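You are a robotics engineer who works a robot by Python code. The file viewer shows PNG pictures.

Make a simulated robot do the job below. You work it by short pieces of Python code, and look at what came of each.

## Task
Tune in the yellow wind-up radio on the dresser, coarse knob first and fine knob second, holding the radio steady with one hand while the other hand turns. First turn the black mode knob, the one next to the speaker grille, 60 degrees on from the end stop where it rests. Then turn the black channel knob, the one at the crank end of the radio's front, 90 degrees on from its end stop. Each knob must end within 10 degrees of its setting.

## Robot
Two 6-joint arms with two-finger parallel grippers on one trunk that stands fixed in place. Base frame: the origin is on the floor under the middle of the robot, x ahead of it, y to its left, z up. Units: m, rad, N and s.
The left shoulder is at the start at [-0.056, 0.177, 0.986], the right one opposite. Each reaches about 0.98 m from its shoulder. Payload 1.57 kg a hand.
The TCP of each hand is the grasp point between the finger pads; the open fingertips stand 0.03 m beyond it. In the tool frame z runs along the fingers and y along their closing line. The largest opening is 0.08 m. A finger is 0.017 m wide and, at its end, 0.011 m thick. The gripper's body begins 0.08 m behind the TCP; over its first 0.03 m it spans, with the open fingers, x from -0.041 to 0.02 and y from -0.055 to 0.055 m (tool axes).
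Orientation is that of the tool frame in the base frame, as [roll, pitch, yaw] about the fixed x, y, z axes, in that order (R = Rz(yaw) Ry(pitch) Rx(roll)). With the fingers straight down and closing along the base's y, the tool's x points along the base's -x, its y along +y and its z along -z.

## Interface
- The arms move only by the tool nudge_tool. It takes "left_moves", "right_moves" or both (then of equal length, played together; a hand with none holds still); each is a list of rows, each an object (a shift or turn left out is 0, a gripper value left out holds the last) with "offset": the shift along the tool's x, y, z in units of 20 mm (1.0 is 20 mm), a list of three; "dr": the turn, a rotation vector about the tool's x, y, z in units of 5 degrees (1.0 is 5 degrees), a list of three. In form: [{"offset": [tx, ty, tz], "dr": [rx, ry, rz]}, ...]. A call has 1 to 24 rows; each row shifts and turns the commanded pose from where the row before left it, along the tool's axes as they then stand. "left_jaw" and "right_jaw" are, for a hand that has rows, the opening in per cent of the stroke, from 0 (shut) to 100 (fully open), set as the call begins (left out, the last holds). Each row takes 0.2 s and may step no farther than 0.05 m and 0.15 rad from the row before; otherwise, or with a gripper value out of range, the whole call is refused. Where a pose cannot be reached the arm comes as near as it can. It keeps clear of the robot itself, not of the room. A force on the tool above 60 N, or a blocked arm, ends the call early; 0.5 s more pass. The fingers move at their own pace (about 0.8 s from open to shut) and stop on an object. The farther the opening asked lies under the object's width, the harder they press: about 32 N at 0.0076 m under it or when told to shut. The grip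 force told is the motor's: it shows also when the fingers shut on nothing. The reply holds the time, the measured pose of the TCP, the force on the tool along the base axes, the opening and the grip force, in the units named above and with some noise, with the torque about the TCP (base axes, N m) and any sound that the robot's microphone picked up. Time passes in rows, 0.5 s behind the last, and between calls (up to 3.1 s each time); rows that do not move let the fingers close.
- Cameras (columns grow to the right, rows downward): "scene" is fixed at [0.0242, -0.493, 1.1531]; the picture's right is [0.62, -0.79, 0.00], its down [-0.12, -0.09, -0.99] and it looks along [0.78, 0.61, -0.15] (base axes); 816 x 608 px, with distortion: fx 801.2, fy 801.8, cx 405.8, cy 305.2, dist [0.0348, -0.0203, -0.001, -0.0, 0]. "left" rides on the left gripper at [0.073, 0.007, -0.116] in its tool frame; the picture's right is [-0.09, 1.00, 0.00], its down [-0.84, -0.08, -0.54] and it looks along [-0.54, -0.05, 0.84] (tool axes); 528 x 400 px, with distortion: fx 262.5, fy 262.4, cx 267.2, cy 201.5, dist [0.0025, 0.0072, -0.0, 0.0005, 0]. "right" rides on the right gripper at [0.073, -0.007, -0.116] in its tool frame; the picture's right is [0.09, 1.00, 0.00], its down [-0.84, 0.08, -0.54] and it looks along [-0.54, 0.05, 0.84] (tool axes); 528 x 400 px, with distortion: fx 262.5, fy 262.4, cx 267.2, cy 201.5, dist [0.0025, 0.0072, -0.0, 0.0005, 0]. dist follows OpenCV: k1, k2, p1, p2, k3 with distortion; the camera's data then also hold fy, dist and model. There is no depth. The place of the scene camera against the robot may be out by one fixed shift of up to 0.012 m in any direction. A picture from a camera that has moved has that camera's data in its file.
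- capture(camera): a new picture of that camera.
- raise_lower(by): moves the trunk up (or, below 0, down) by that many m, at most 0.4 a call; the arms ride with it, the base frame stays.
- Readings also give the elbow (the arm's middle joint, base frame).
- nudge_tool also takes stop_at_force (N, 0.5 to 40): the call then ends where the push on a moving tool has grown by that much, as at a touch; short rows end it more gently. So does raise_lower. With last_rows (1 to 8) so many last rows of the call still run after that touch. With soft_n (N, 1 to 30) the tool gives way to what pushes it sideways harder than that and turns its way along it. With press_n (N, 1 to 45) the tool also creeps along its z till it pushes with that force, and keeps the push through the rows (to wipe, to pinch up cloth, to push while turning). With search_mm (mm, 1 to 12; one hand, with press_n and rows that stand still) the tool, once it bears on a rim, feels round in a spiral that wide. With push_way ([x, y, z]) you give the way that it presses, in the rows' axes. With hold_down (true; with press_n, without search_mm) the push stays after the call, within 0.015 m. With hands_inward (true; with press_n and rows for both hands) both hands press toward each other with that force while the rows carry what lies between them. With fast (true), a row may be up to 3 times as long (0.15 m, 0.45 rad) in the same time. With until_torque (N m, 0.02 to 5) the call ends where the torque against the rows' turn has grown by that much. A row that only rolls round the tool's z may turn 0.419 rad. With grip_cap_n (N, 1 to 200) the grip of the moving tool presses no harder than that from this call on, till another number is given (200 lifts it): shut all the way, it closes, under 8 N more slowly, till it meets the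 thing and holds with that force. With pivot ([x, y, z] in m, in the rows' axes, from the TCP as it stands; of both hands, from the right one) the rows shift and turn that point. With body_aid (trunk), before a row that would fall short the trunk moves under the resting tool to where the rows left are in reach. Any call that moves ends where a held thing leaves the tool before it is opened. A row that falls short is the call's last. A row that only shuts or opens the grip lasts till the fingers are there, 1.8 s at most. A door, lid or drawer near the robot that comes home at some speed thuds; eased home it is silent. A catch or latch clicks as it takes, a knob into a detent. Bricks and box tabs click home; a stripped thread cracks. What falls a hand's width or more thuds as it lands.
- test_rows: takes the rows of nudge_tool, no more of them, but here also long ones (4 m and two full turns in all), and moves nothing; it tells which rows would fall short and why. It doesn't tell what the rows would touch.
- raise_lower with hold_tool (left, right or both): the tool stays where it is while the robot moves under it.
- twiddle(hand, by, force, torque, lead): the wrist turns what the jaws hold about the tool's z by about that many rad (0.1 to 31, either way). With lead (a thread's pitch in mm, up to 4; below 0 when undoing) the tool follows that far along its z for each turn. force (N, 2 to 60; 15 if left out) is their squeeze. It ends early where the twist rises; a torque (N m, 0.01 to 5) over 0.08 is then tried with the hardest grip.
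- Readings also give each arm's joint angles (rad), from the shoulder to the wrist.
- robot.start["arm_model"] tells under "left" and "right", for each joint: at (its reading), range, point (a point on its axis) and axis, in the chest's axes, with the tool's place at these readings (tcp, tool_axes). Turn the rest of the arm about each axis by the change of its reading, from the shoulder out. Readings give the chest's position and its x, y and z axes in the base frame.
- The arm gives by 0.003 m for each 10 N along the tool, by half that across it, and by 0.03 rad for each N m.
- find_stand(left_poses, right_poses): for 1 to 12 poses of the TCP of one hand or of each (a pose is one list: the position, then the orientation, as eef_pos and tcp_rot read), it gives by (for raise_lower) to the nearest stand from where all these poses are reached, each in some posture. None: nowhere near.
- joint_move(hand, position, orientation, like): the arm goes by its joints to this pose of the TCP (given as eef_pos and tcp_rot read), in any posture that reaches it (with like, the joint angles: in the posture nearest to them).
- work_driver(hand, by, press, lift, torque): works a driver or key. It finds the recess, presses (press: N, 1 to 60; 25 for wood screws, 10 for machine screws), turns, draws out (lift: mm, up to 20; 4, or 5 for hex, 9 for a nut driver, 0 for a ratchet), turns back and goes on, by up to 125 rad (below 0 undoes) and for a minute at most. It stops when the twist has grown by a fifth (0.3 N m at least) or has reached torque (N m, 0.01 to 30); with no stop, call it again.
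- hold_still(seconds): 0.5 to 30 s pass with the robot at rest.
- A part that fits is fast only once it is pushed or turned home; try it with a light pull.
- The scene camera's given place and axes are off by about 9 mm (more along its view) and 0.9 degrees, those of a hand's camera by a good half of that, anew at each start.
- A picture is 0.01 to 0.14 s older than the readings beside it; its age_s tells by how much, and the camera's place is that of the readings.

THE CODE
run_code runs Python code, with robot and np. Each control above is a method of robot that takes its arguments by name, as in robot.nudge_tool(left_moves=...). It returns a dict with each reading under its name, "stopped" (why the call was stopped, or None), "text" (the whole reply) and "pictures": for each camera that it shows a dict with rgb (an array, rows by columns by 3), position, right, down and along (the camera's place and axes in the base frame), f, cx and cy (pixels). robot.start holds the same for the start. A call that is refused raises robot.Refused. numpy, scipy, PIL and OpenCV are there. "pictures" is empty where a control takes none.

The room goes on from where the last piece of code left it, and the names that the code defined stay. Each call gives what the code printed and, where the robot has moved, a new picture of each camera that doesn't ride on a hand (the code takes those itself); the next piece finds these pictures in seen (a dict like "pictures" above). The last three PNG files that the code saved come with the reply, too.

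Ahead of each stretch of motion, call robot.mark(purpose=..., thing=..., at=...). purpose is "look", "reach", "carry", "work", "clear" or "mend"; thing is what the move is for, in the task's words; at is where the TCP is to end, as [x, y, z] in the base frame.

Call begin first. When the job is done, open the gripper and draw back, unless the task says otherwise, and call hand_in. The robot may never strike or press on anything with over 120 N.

Request:
begin()

```text
The code runs in /workdir/runs/start0.
time: 0.0
left_eef_pos: [0.522, 0.1213, 1.1467]
left_tcp_rot: [3.141, 0.001, -3.141]
left_ft_force: [0.0, -0.4, 0.0]
left_wrist_torque: [-0.03, 0.02, -0.02]
left_grip_width: 0.0802
left_gripper_force: 0.1
left_joint angles: [-0.106, 0.412, 0.0, 1.091, -0.016, 1.424, 0.108]
left_elbow: [0.1229, 0.1636, 1.2765]
right_eef_pos: [0.4953, -0.272, 1.1007]
right_tcp_rot: [-3.141, 0.002, 3.142]
right_ft_force: [-0.8, 0.0, 0.3]
right_wrist_torque: [-0.02, 0.03, 0.02]
right_grip_width: 0.0799
right_gripper_force: 0.0
right_joint angles: [0.19, 0.298, 0.0, 1.306, 0.028, 1.426, -0.192]
right_elbow: [0.0891, -0.1968, 1.2961]
trunk travel left (down, up): [-0.269, 0.058]
chest position: [-0.0861, 0.0005, 0.9899]
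chest axes: [[0.9892, 0.0, -0.1466], [0.0, 1.0, 0.0], [0.1466, 0.0, 0.9892]]
at 0 s; pictures: scene
```

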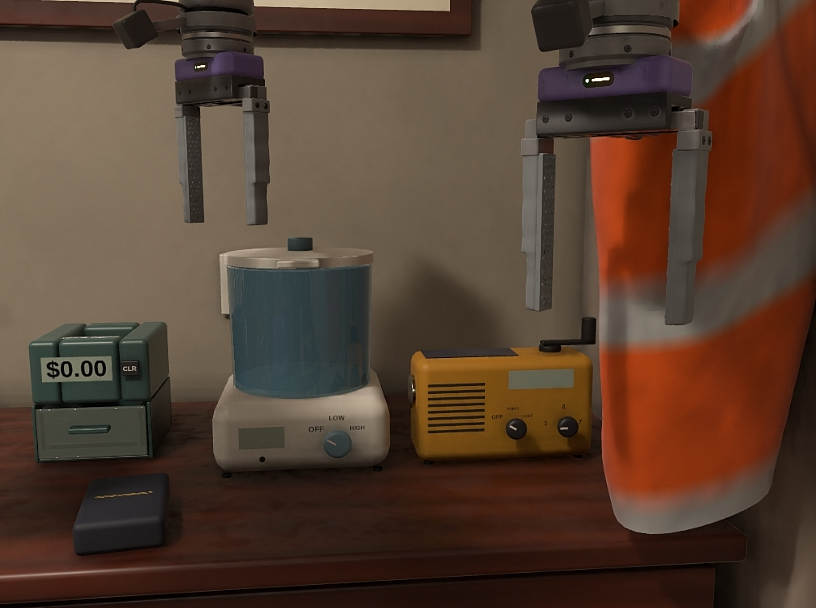

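```python
from PIL import Image
import json
print(robot.start.keys())
print(json.dumps(robot.start['arm_model'], default=lambda o: np.round(o,4).tolist()))
pics={}
for c in ['scene','left','right']:
    r=robot.capture(camera=c)
    p=r['pictures'][c]
    pics[c]=p
    print(c,{k:v for k,v in p.items() if k!='rgb'})
    Image.fromarray(p['rgb']).save(f'{c}0.png')
im=Image.fromarray(pics['scene']['rgb']).crop((390,300,630,480)).resize((1440,1080),Image.LANCZOS); im.save('crop.png')
```

```text
dict_keys(['stopped', 'text', 'time', 'left_eef_pos', 'left_tcp_rot', 'left_ft_force', 'left_wrist_torque', 'left_grip_width', 'left_gripper_force', 'left_joint angles', 'left_elbow', 'right_eef_pos', 'right_tcp_rot', 'right_ft_force', 'right_wrist_torque', 'right_grip_width', 'right_gripper_force', 'right_joint angles', 'right_elbow', 'trunk travel left (down, up)', 'chest position', 'chest axes', 'pictures', 'arm_model'])
{"left": {"at": [-0.10647, 0.41225, 0.0, 1.0917, -0.01571, 1.42454, 0.10769], "range": [[-2.25147, 2.25147], [-0.90757, 1.46608], [0.0, 0.0], [0.48869, 2.9147], [-2.86234, 2.86234], [-2.00713, 2.00713], [-3.00197, 3.00197]], "point": [[0.03, 0.1766, -0.1619], [0.03, 0.1766, 0.0], [0.071, 0.1722, 0.0943], [0.1667, 0.1619, 0.3145], [0.4463, 0.1321, 0.4605], [0.5457, 0.1214, 0.4605], [0.5552, 0.1214, 0.3962]], "axis": [[0.0, 0.0, 1.0], [0.0, 0.0, 0.0], [0.0, 0.0, 0.0], [0.0, 0.0, 0.0], [-0.9943, 0.1063, 0.0], [0.1063, 0.9942, 0.0157], [-0.1466, 0.0001, 0.9892]], "slides": [false, false, false, false, false, false, false], "tcp": [0.5779, 0.1214, 0.2429], "tool_axes": [[-0.9892, 0.0, -0.1466], [0.0, 1.0, -0.0001], [0.1466, -0.0001, -0.9892]]}, "right": {"at": [0.19024, 0.2981, 0.0, 1.30533, 0.02827, 1.42611, -0.19268], "range": [[-2.25147, 2.25147], [-0.90757, 1.46608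], [0.0, 0.0], [0.48869, 2.9147], [-2.86234, 2.86234], [-2.00713, 2.00713], [-3.00197, 3.00197]], "point": [[0.03, -0.1766, -0.1619], [0.03, -0.1766, 0.0], [0.0597, -0.1823, 0.0984], [0.129, -0.1956, 0.3281], [0.4292, -0.2534, 0.4112], [0.5273, -0.2723, 0.4112], [0.5369, -0.2723, 0.3469]], "axis": [[0.0, 0.0, -1.0], [0.0, 0.0, 0.0], [0.0, 0.0, 0.0], [0.0, 0.0, 0.0], [0.982, -0.1891, 0.0], [0.189, 0.9816, 0.0283], [0.1469, 0.0002, -0.9892]], "slides": [false, false, false, false, false, false, false], "tcp": [0.5597, -0.2723, 0.1936], "tool_axes": [[-0.9892, -0.0003, -0.1469], [-0.0003, 1.0, 0.0002], [0.1469, 0.0002, -0.9892]]}}
scene {'position': array([ 0.0242, -0.493 ,  1.1531]), 'right': array([ 0.6189, -0.7855,  0.    ]), 'down': array([-0.1184, -0.0933, -0.9886]), 'along': array([ 0.7765,  0.6118, -0.1507]), 'f': 801.2, 'cx': 405.8, 'cy': 305.2, 'fy': 801.8, 'dist': array([ 0.0348, -0.0203, -0.001 , -0.    ,  0.    ]), 'model': 'radial', 'age_s': 0.083}
left {'position': array([0.4495, 0.128 , 1.2624]), 'right': array([ 0.0934,  0.9956, -0.0011]), 'down': array([ 0.836 , -0.0779,  0.5432]), 'along': array([ 0.5407, -0.0517, -0.8397]), 'f': 262.5, 'cx': 267.2, 'cy': 201.5, 'fy': 262.4, 'dist': array([ 0.0025,  0.0072, -0.    ,  0.0005,  0.    ]), 'model': 'radial', 'age_s': 0.073}
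right {'position': array([ 0.4228, -0.28  ,  1.2166]), 'right': array([-9.180e-02,  9.958e-01, -2.000e-04]), 'down': array([0.8371, 0.0772, 0.5416]), 'along': array([ 0.5392,  0.0495, -0.8407]), 'f': 262.5, 'cx': 267.2, 'cy': 201.5, 'fy': 262.4, 'dist': array([ 0.0025,  0.0072, -0.    ,  0.0005,  0.    ]), 'model': 'radial', 'age_s': 0.105}
at 0 s; pictures: left0.png, right0.png, crop.png
```

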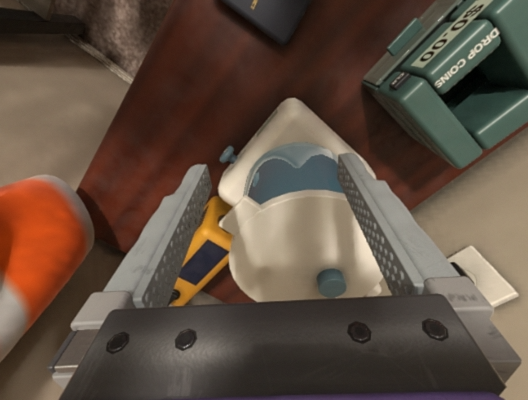

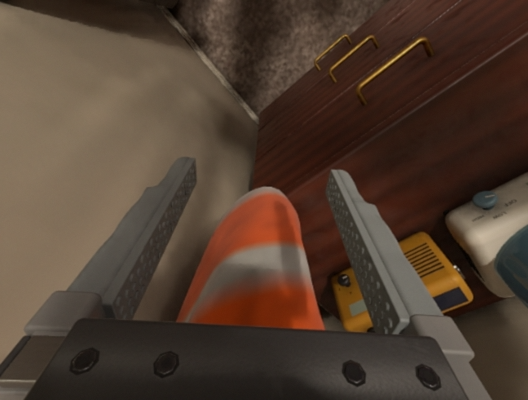

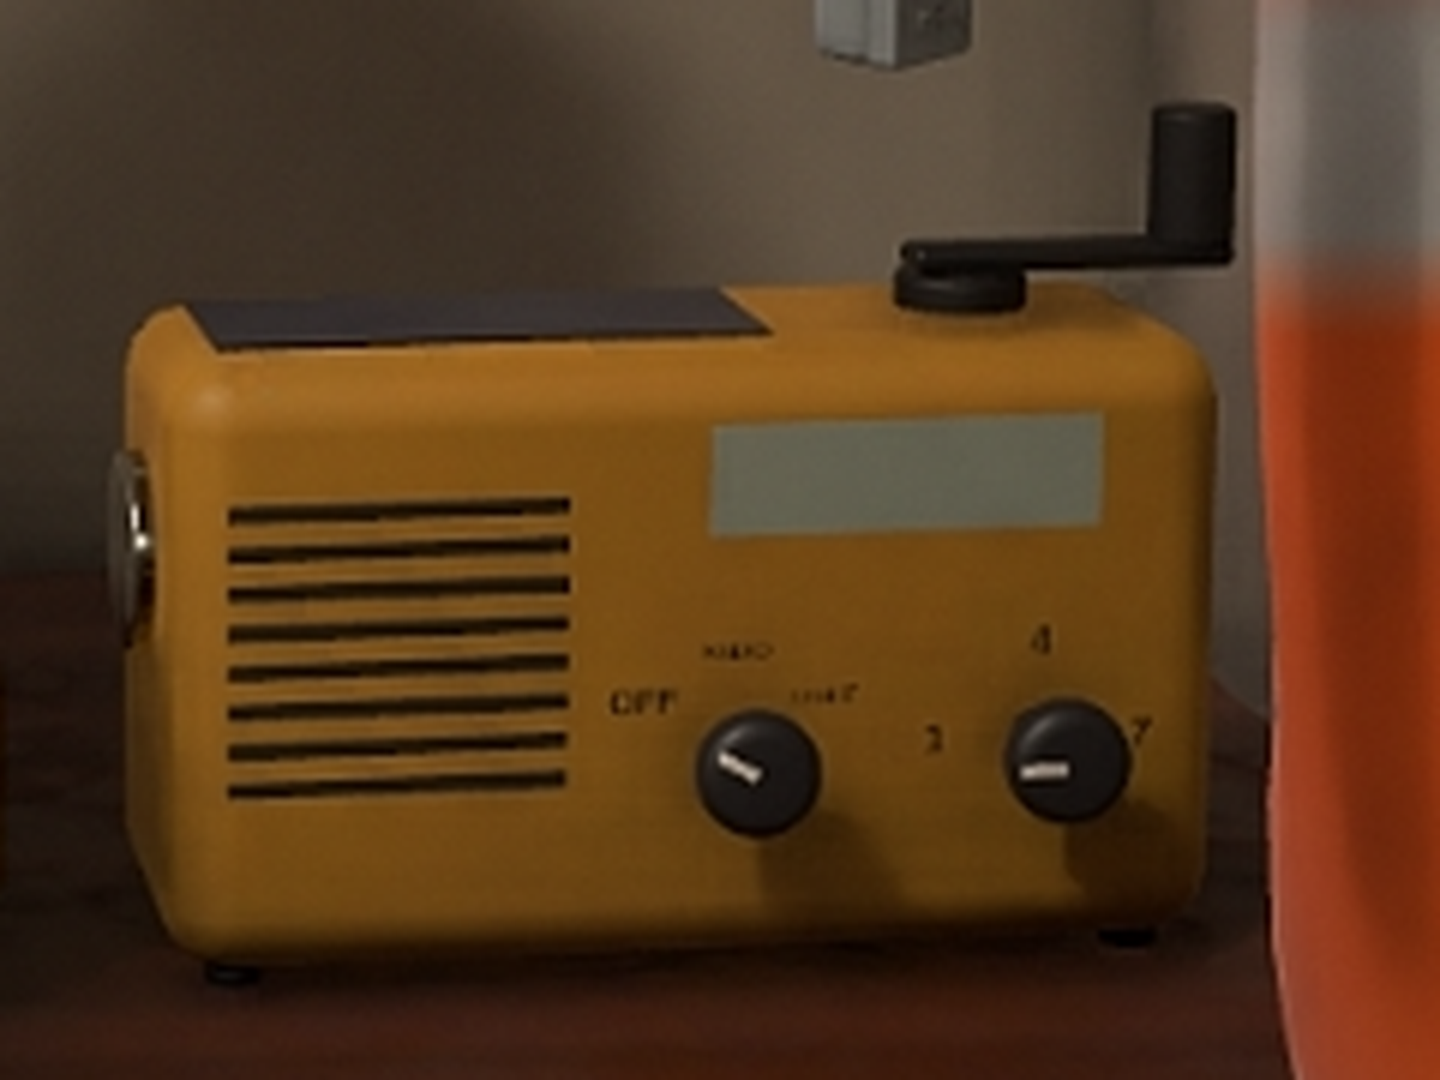

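```python
import cv2
from scipy.spatial.transform import Rotation as Rot
def crop(p,box,s,name,grid=True):
    rgb=p['rgb'] if isinstance(p,dict) else p
    x0,y0,x1,y1=box
    im=cv2.resize(rgb[y0:y1,x0:x1],None,fx=s,fy=s,interpolation=cv2.INTER_CUBIC)
    im=np.clip(255*(im/255.)**0.75,0,255).astype(np.uint8).copy()
    if grid:
        st=10 if s>=6 else 20 if s>=3 else 50
        for x in range((x0//st+1)*st,x1,st):
            X=int((x-x0+.5)*s); cv2.line(im,(X,0),(X,8),(0,255,0),1); cv2.putText(im,str(x),(X-12,20),0,0.4,(0,255,0),1)
        for y in range((y0//st+1)*st,y1,st):
            Y=int((y-y0+.5)*s); cv2.line(im,(0,Y),(8,Y),(0,255,0),1); cv2.putText(im,str(y),(10,Y+4),0,0.4,(0,255,0),1)
    Image.fromarray(im).save(name)
def K(p): return np.array([[p['f'],0,p['cx']],[0,p['fy'],p['cy']],[0,0,1.]])
def Rc(p): return np.array([p['right'],p['down'],p['along']]).T
def ray(p,uv):
    n=cv2.undistortPoints(np.array([[uv]],float),K(p),np.array(p['dist'],float))[0,0]
    d=Rc(p)@np.array([n[0],n[1],1]); return np.array(p['position']),d/np.linalg.norm(d)
def proj(p,X):
    X=np.atleast_2d(X).astype(float); Y=(X-p['position'])@Rc(p)
    return cv2.projectPoints(Y,np.zeros(3),np.zeros(3),K(p),np.array(p['dist'],float))[0][:,0]
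def tri(*obs):
    A=np.zeros((3,3));b=np.zeros(3);rs=[ray(p,uv) for p,uv in obs]
    for o,d in rs:
        M=np.eye(3)-np.outer(d,d);A+=M;b+=M@o
    X=np.linalg.solve(A,b)
    return X,[float(np.linalg.norm(np.cross(X-o,d))) for o,d in rs]
def onz(p,uv,z):
    o,d=ray(p,uv); return o+d*(z-o[2])/d[2]
crop(pics['left'],(150,170,270,320),8,'a.png')
crop(pics['right'],(310,210,490,340),8,'b.png')
crop(pics['scene'],(400,305,610,475),6,'c.png')
```

```text
at 0 s; pictures: a.png, b.png, c.png
```

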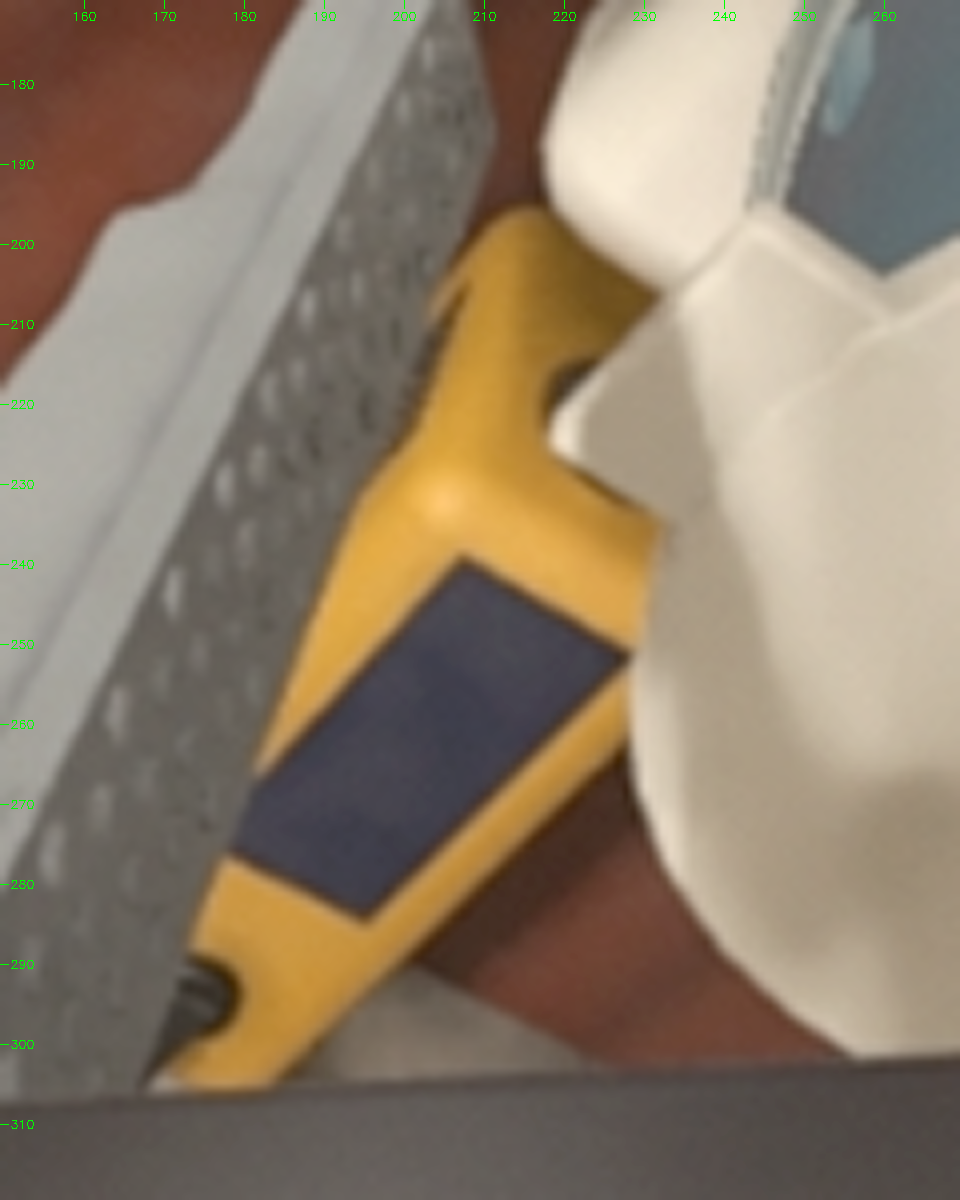

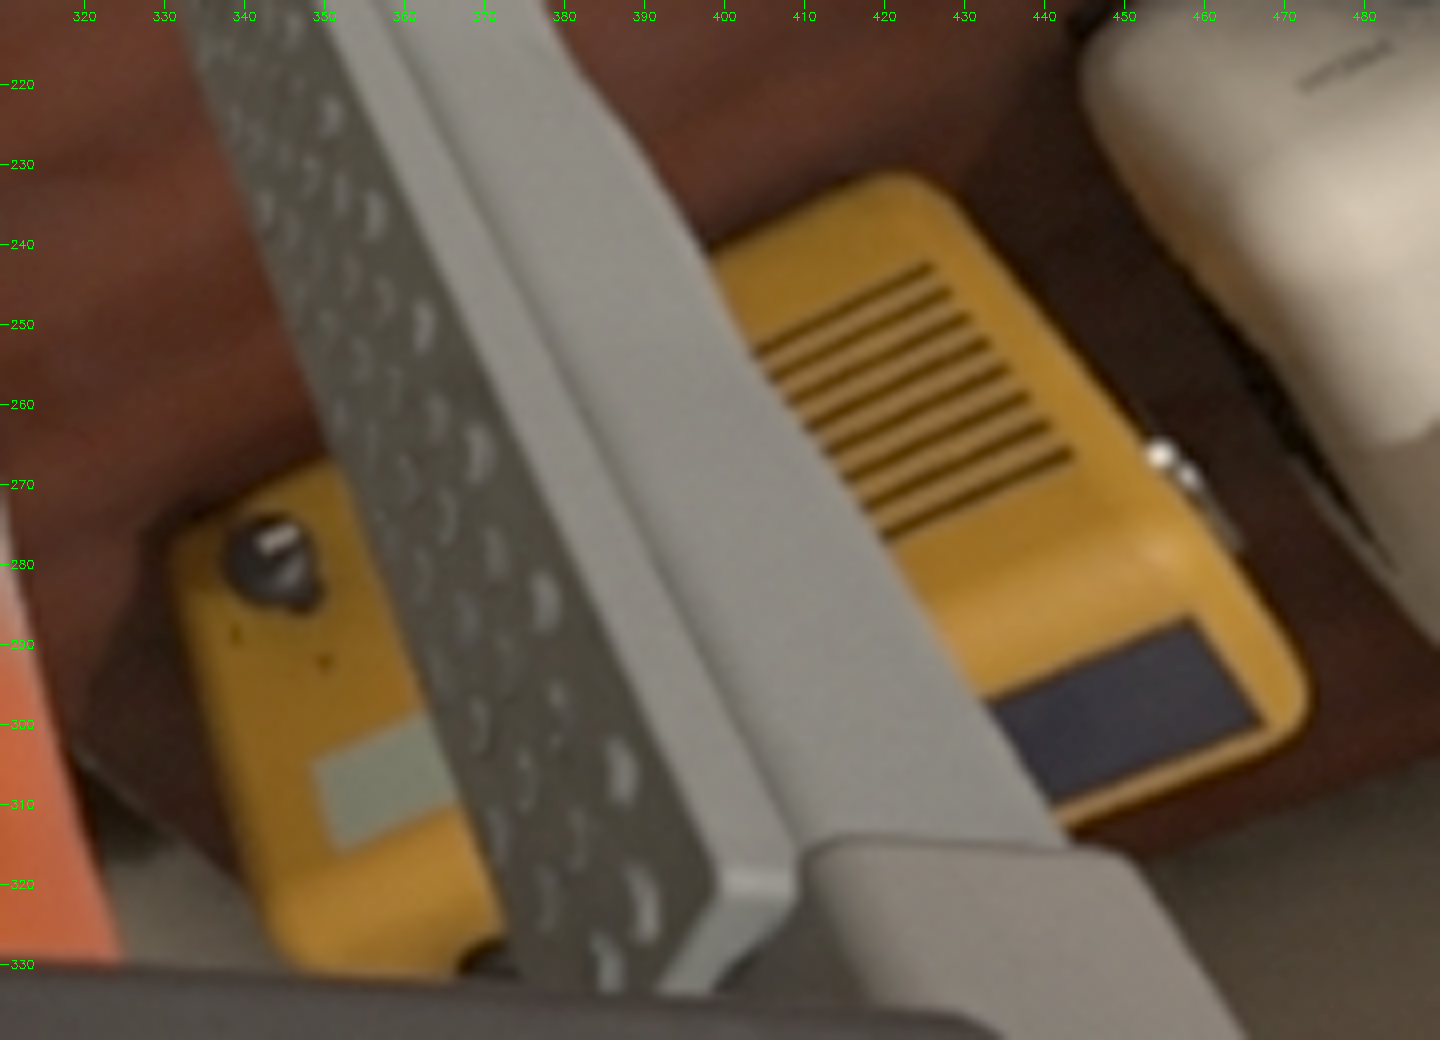

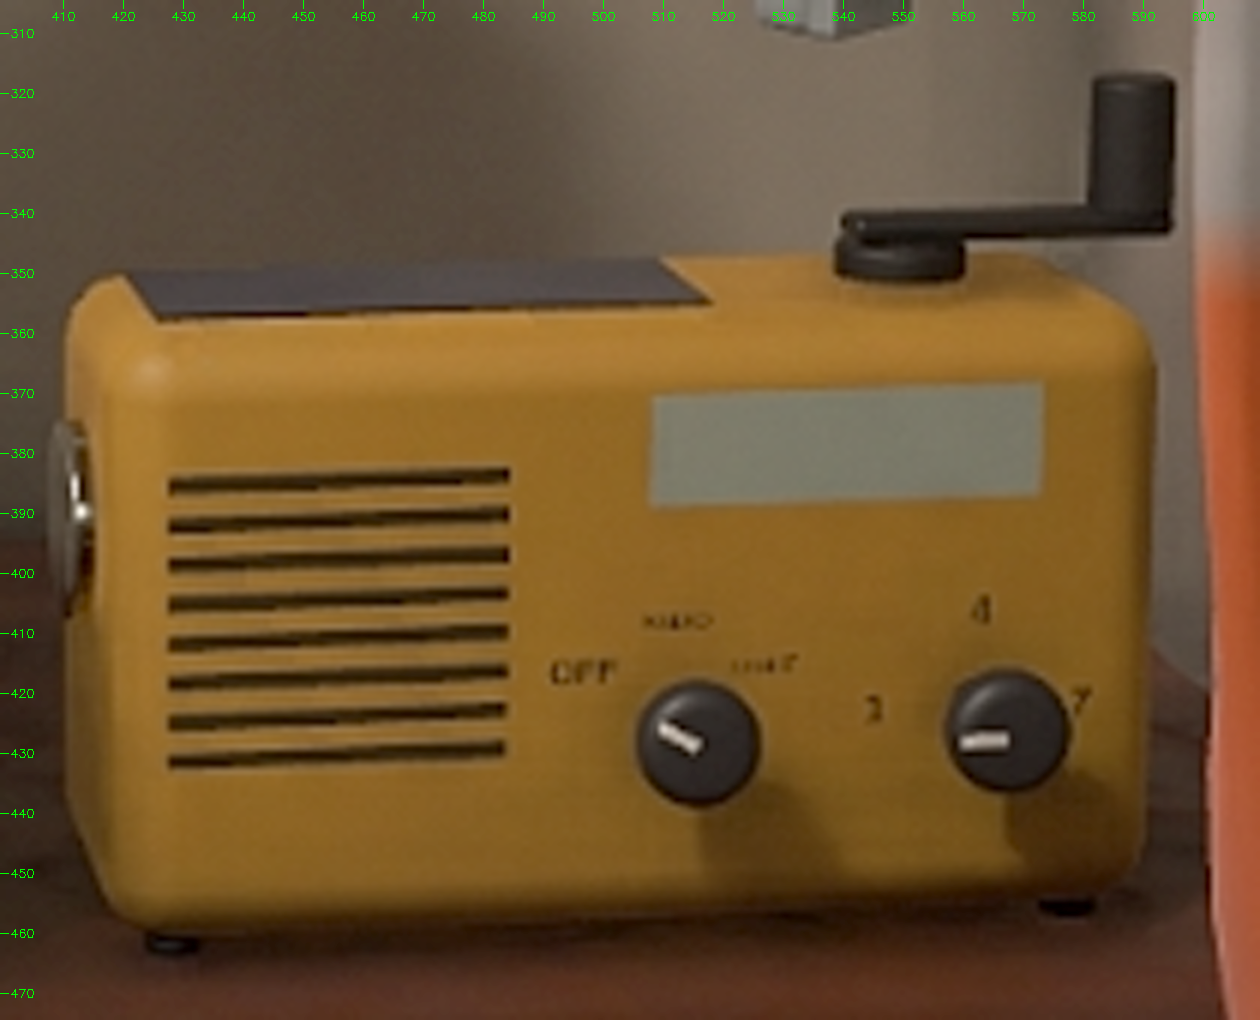

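```python
np.set_printoptions(precision=4,suppress=True,linewidth=160)
S,L,Rr=pics['scene'],pics['left'],pics['right']
F={
'panelFL':[(S,(425.7,357.7)),(L,(207.3,239)),(Rr,(458.3,286.3))],
'panelBL':[(S,(420,350)),(L,(228.3,251.3)),(Rr,(467.8,300.2))],
'panelBR':[(S,(509.5,347.5)),(L,(195,285))],
'grTL':[(S,(427.5,385.7)),(Rr,(443.7,266))],
'grBL':[(S,(427.5,431.7)),(Rr,(426.2,242.6))],
'dispTR':[(S,(573.3,368)),(Rr,(351.5,316.3))],
'dispBR':[(S,(572.8,387)),(Rr,(348.2,304.8))],
'4':[(S,(563,406)),(Rr,(350,292.3))],
'7':[(S,(579.7,421.5)),(Rr,(338.8,288.8))],
'mark2':[(S,(563.5,428)),(Rr,(344.3,277))],
'stknob':[(S,(337,444)),(Rr,(484,199)),(L,(227,153))],
'lidknob':[(S,(300,240)),(L,(332,284))],
}
P={}
for k,v in F.items():
    P[k],e=tri(*v); print(k,P[k],np.round(e,4))
print(tri(*F['panelFL'][1:]),tri(*F['panelBL'][1:]))
# check of scene camera with fingertips
for h in ['left','right']:
    p=np.array(robot.start[h+'_eef_pos']);R=Rot.from_euler('xyz',robot.start[h+'_tcp_rot']).as_matrix()
    for s in (-1,1):
        print(h,proj(S,p+R@np.array([0,s*.0455,.03])))
crop(S,(500,250,720,340),6,'a.png');crop(S,(160,170,290,240),8,'b.png')
crop(S,(0,0,816,608),2,'c.png')
```

```text
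panelFL [0.6991 0.0146 0.9673] [0.0024 0.0018 0.0018]
panelBL [0.7256 0.0417 0.9681] [0.0019 0.0016 0.0018]
panelBR [ 0.8004 -0.03    0.9658] [0.0025 0.0025]
grTL [0.6887 0.0037 0.941 ] [0.0021 0.0021]
grBL [0.6882 0.0033 0.8906] [0.0023 0.0023]
dispTR [ 0.8041 -0.1072  0.9543] [0.0023 0.0023]
dispBR [ 0.803  -0.1077  0.9334] [0.0024 0.0024]
4 [ 0.796  -0.1005  0.9125] [0.0022 0.0022]
7 [ 0.8117 -0.1128  0.8935] [0.0026 0.0026]
mark2 [ 0.7786 -0.1106  0.8939] [0.0022 0.0022]
stknob [0.5984 0.052  0.89  ] [0.0025 0.0017 0.0016]
lidknob [0.6691 0.1715 1.0871] [0.0023 0.0023]
(array([0.6976, 0.0156, 0.9682]), [0.0010810937794071846, 0.001081093779407299]) (array([0.7241, 0.0424, 0.9692]), [0.0012362772152786602, 0.001236277215278592])
left [[255.4007 222.6751]]
left [[193.5372 219.6975]]
right [[660.3132 320.4804]]
right [[527.6646 306.4286]]
at 0 s; pictures: a.png, b.png, c.png
```

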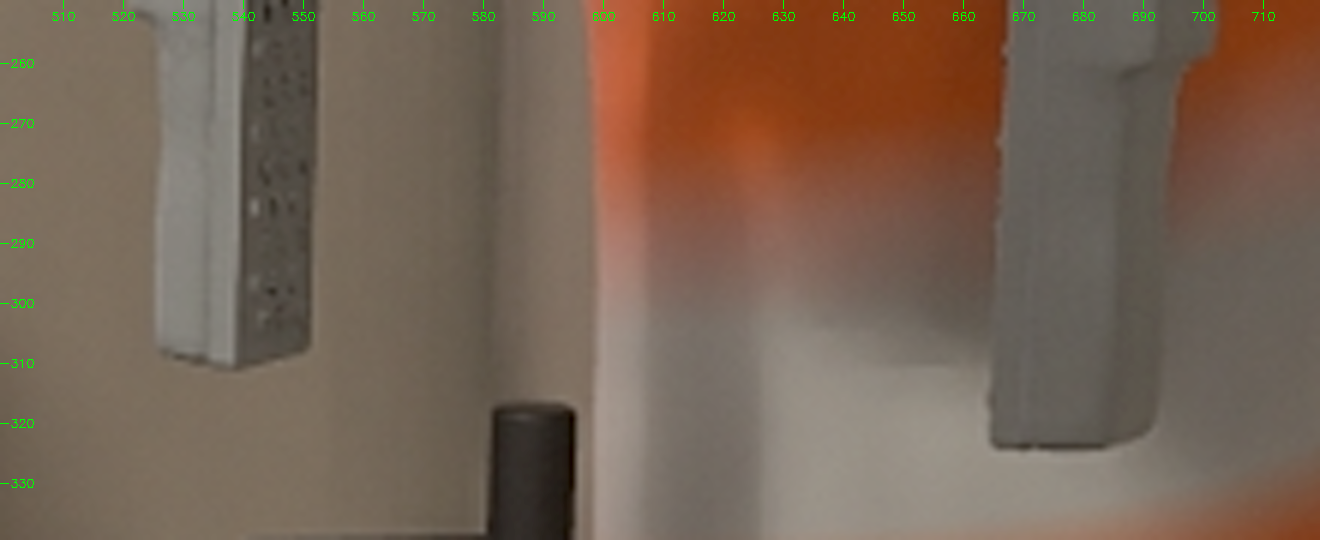

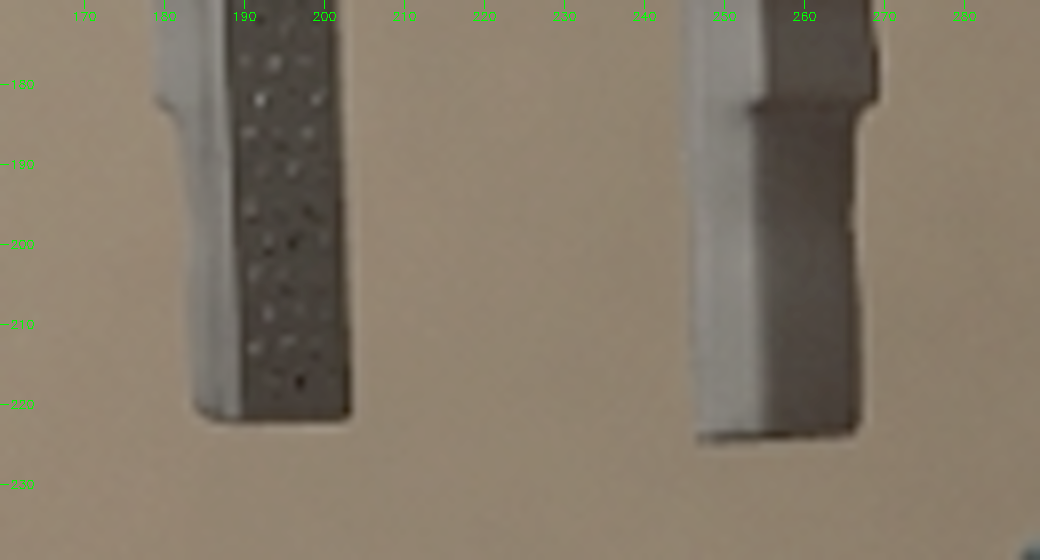

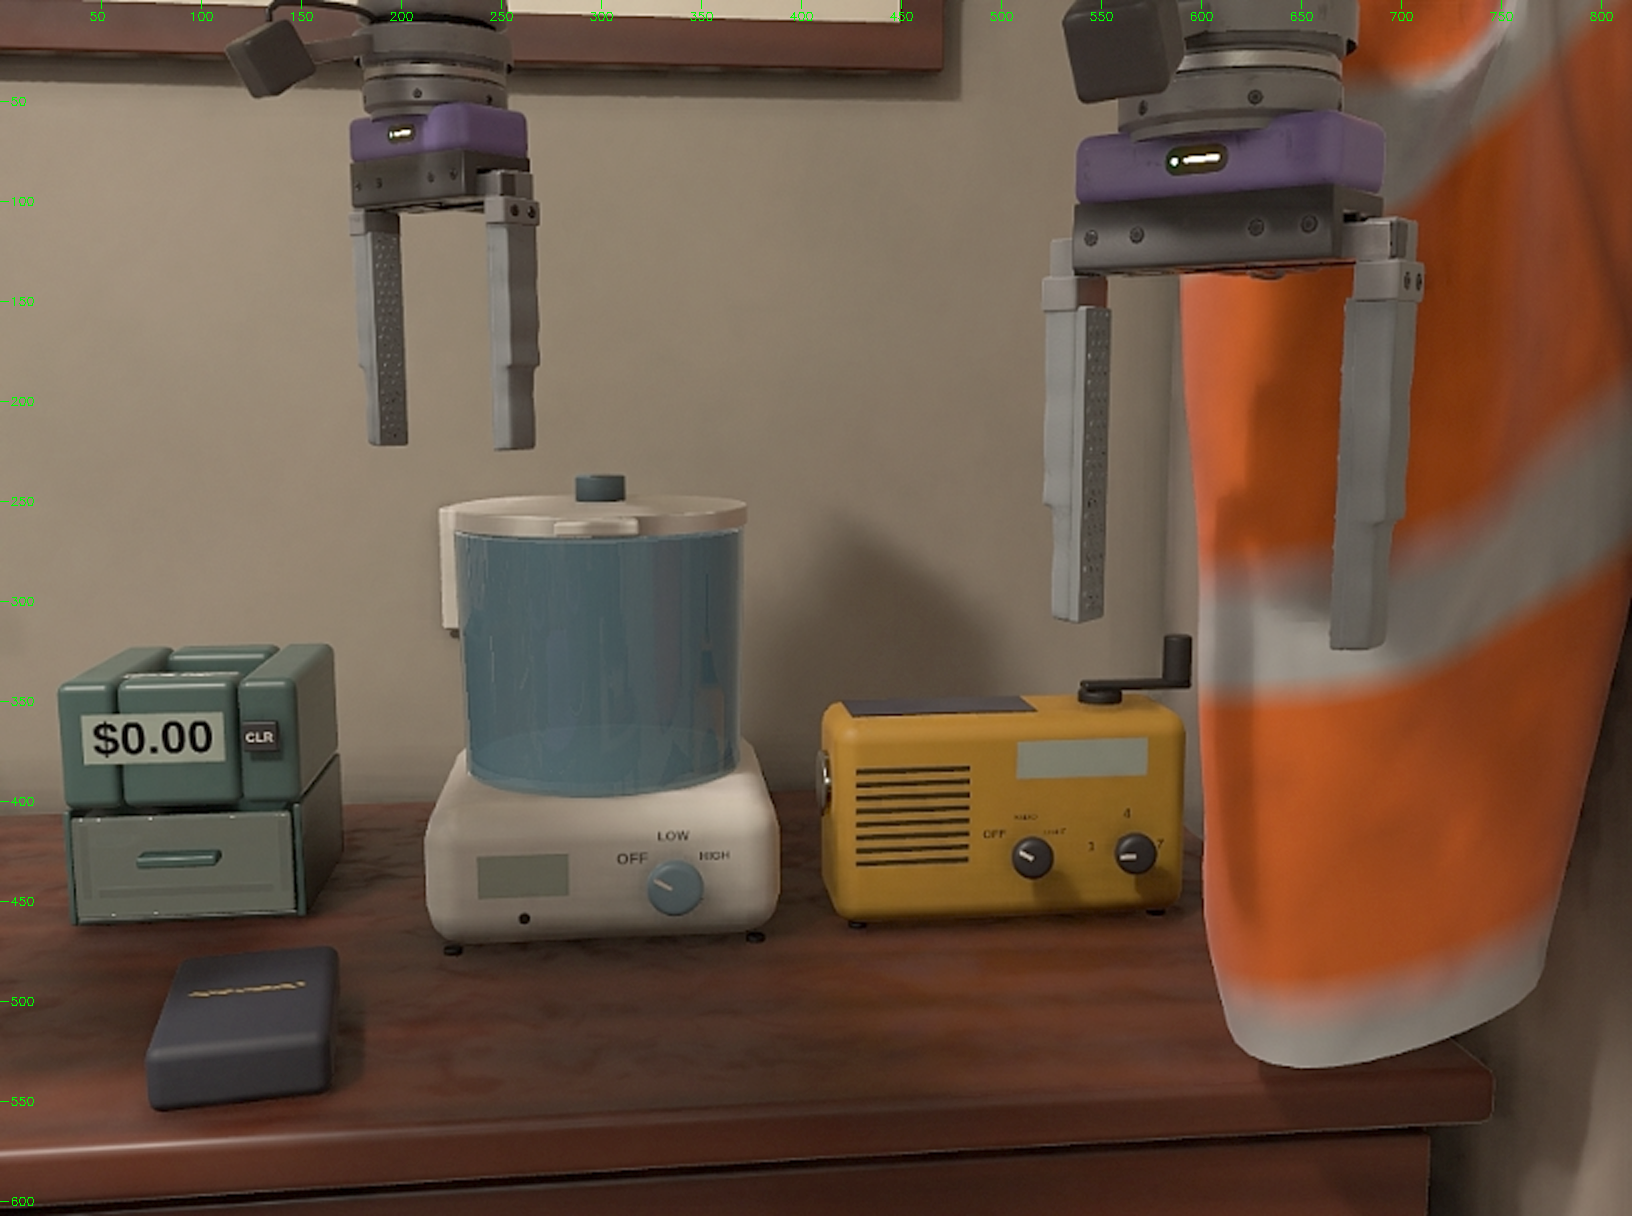

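```python
def pose(r,h):
    return np.array(r[h+'_eef_pos']),Rot.from_euler('xyz',r[h+'_tcp_rot']).as_matrix()
def finger_edges(p,R,w):
    E=[]
    for s in (-1,1):
        c=[np.array([x,s*(w/2+y),0.03]) for x,y in [(-.0085,0),(.0085,0),(.0085,.011),(-.0085,.011)]]
        for i in range(4):
            E.append((c[i],c[(i+1)%4])); E.append((c[i],c[i]-[0,0,.03 if i>1 else .09]))
    return [(p+R@a,p+R@b) for a,b in E]
def overlay(pic,box,s,name,edges=(),pts=()):
    crop(pic,box,s,name); im=np.array(Image.open(name)); x0,y0=box[:2]
    f=lambda uv:(int((uv[0]-x0+.5)*s),int((uv[1]-y0+.5)*s))
    for a,b in edges:
        u=proj(pic,np.array([a,b])); cv2.line(im,f(u[0]),f(u[1]),(0,255,255),1)
    for a in pts:
        cv2.circle(im,f(proj(pic,a)[0]),2,(255,0,255),-1)
    Image.fromarray(im).save(name)
overlay(L,(130,130,430,320),5,'a.png',finger_edges(*pose(robot.start,'left'),.08))
overlay(Rr,(100,130,410,340),5,'b.png',finger_edges(*pose(robot.start,'right'),.08))
crop(L,(0,0,528,400),3,'c.png')
```

```text
at 0 s; pictures: a.png, b.png, c.png
```

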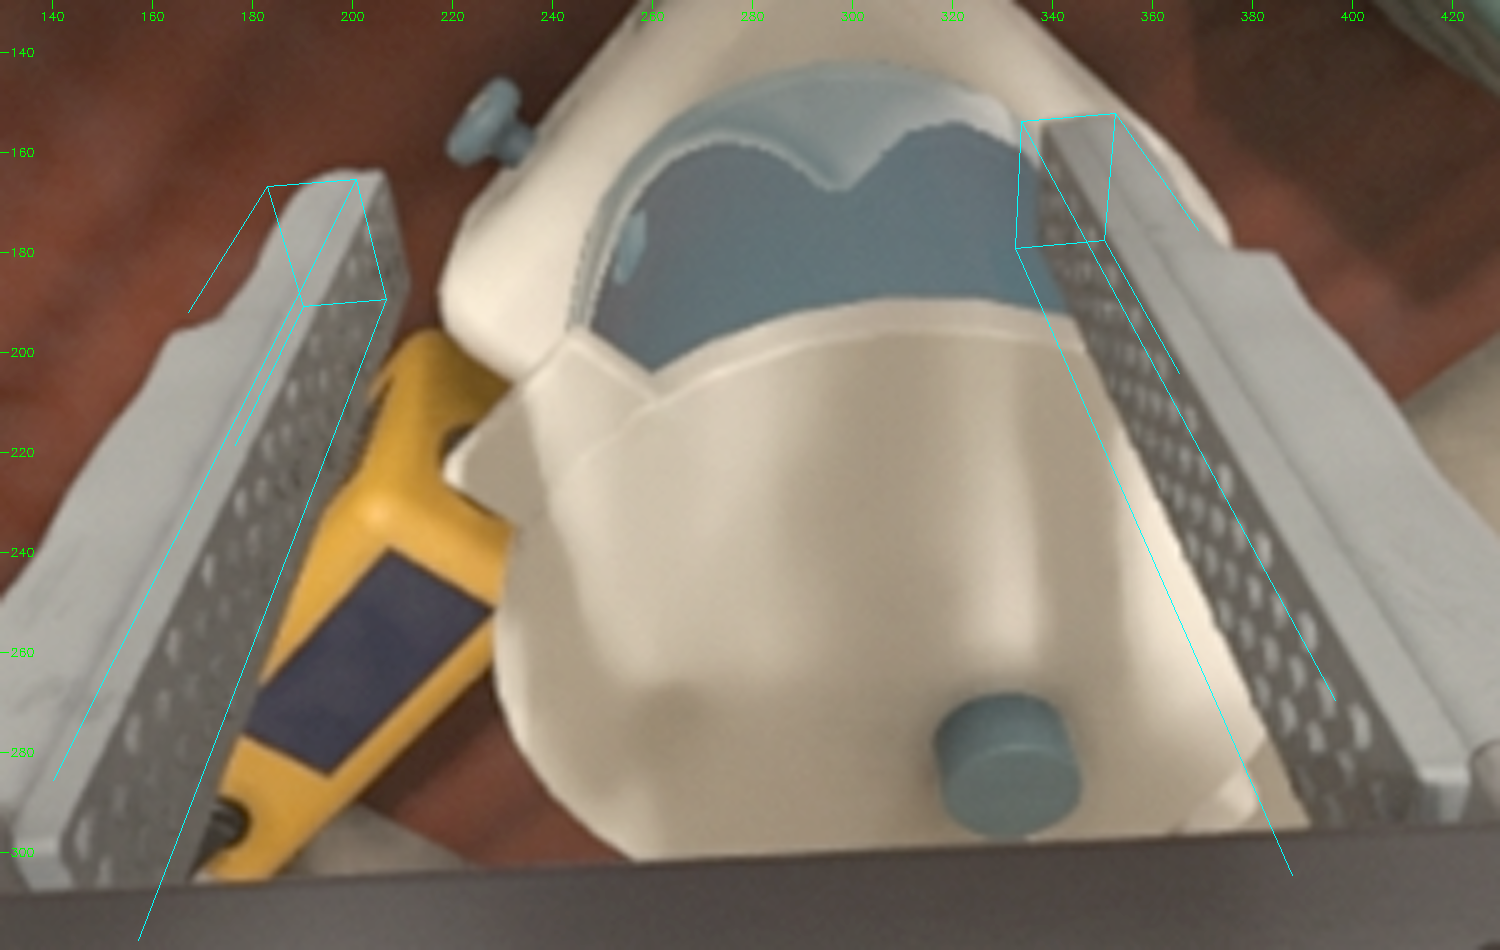

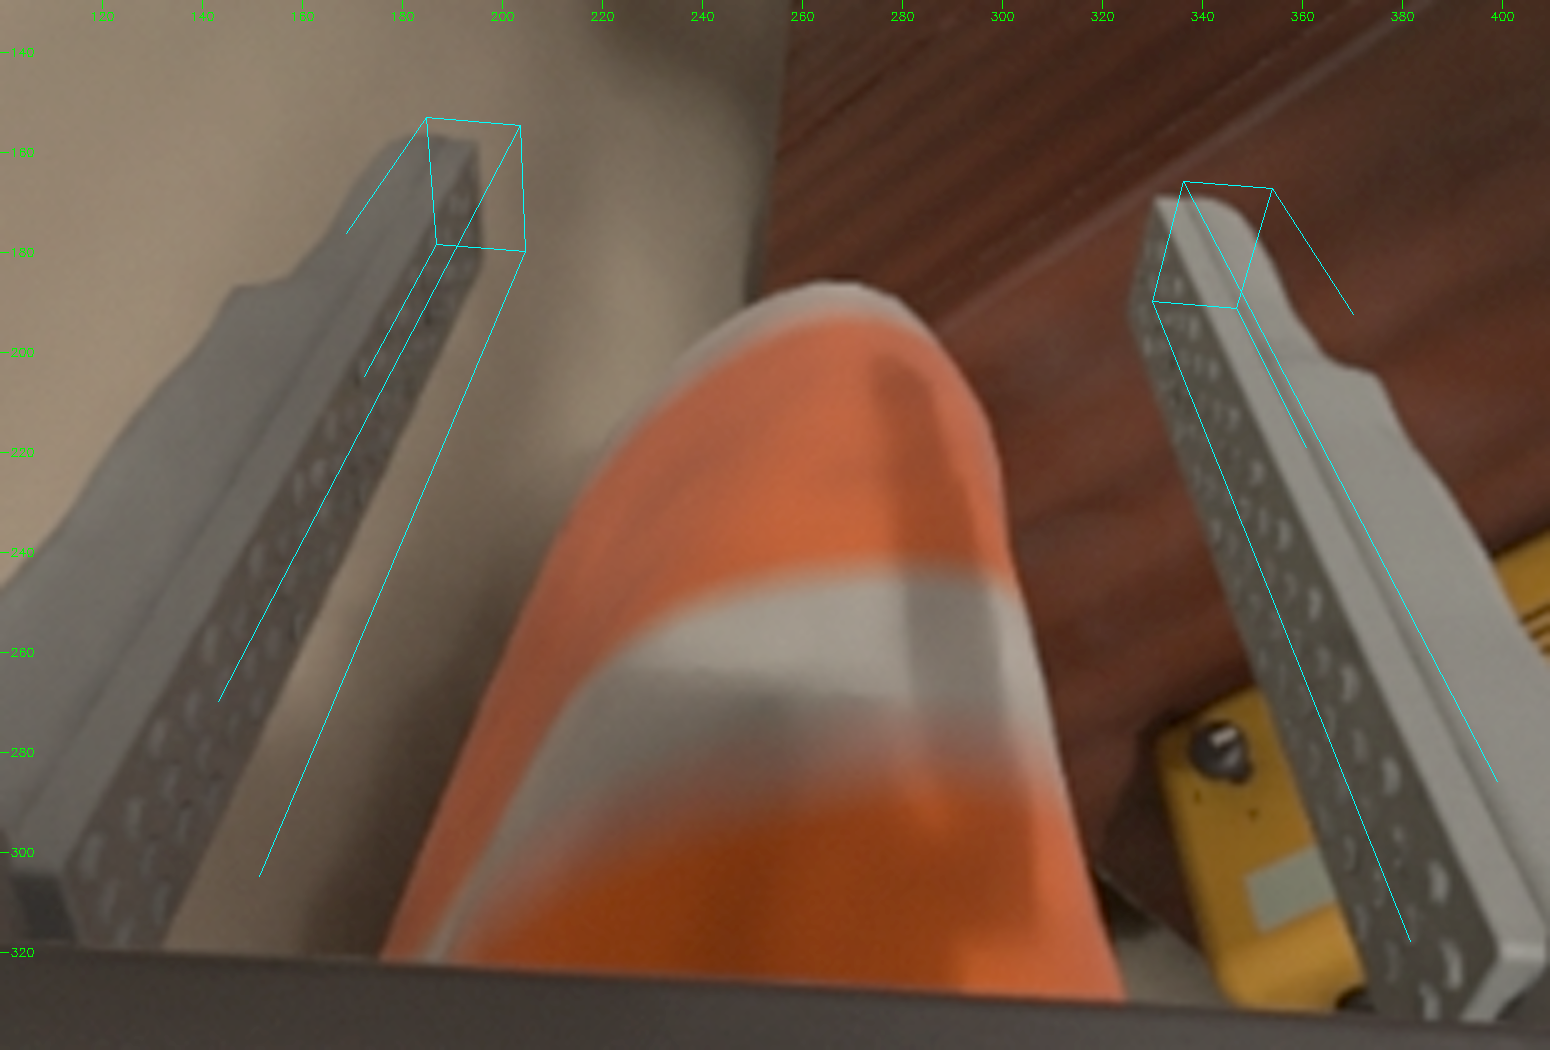

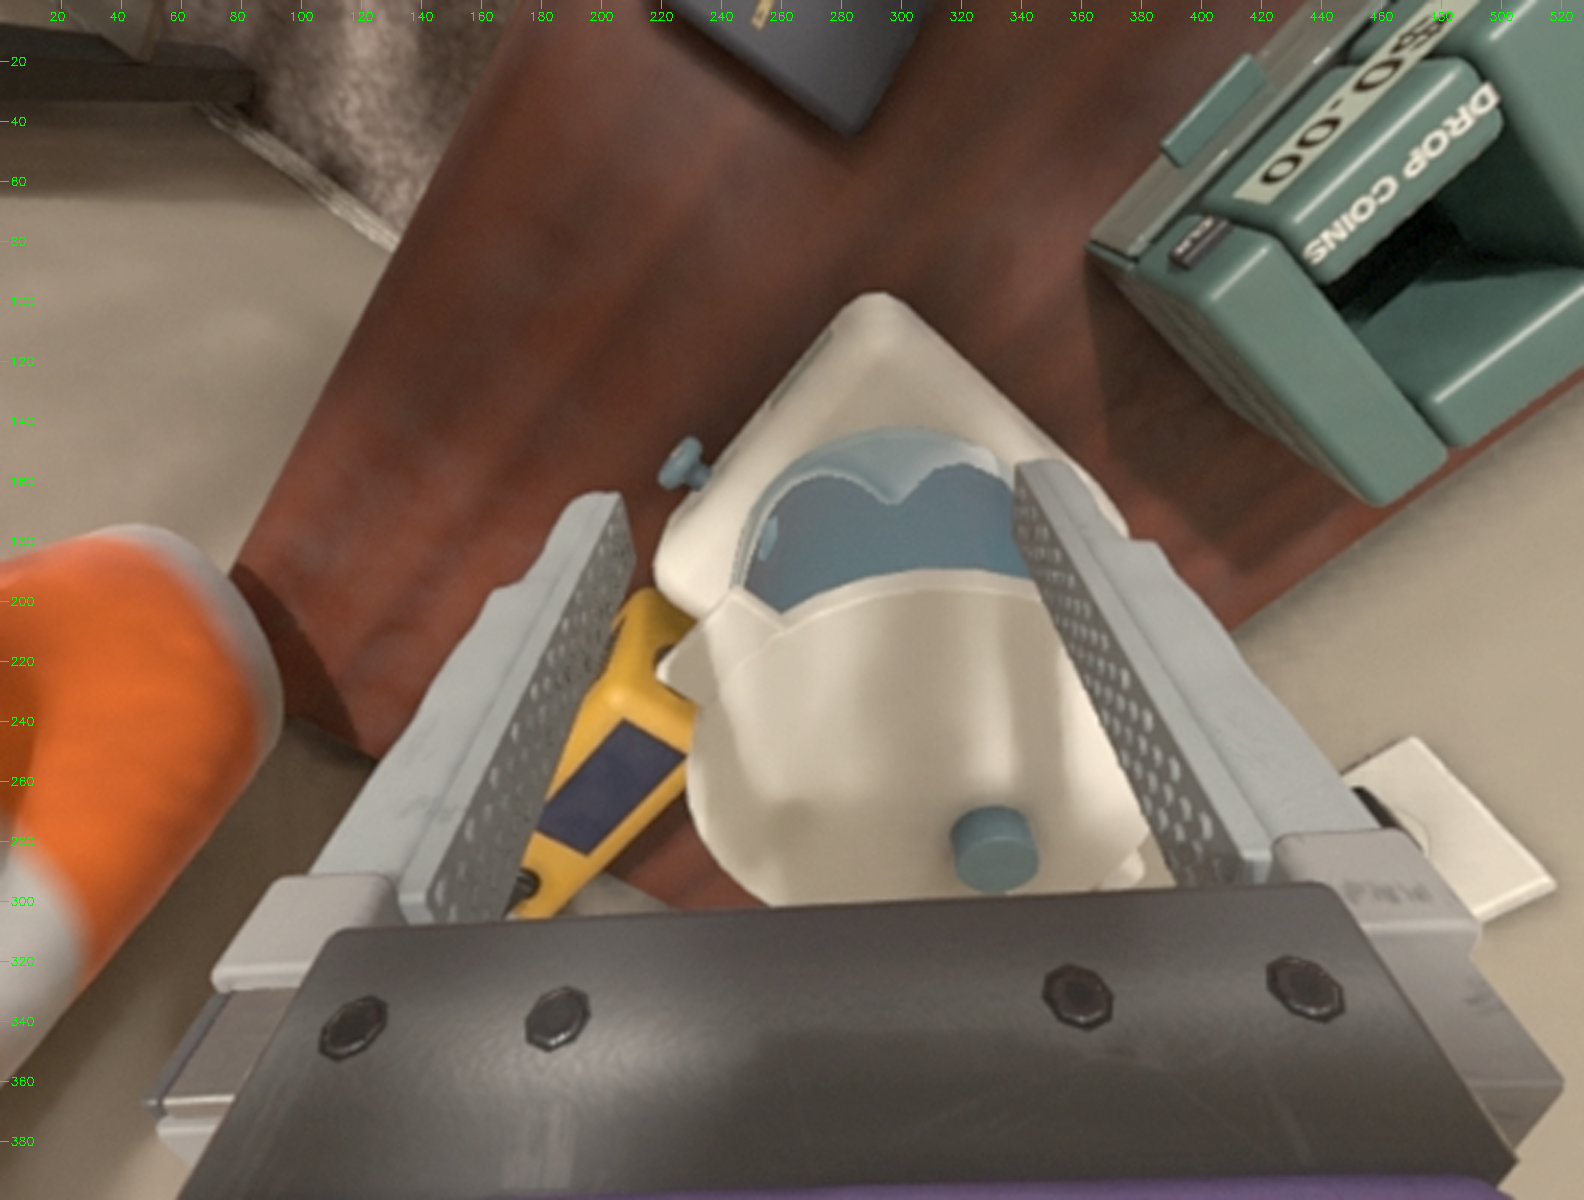

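```python
crop(Rr,(0,0,528,400),3,'a.png')
crop(S,(510,80,730,335),5,'b.png')
crop(S,(165,65,285,235),7,'c.png')
```

```text
at 0 s; pictures: a.png, b.png, c.png
```

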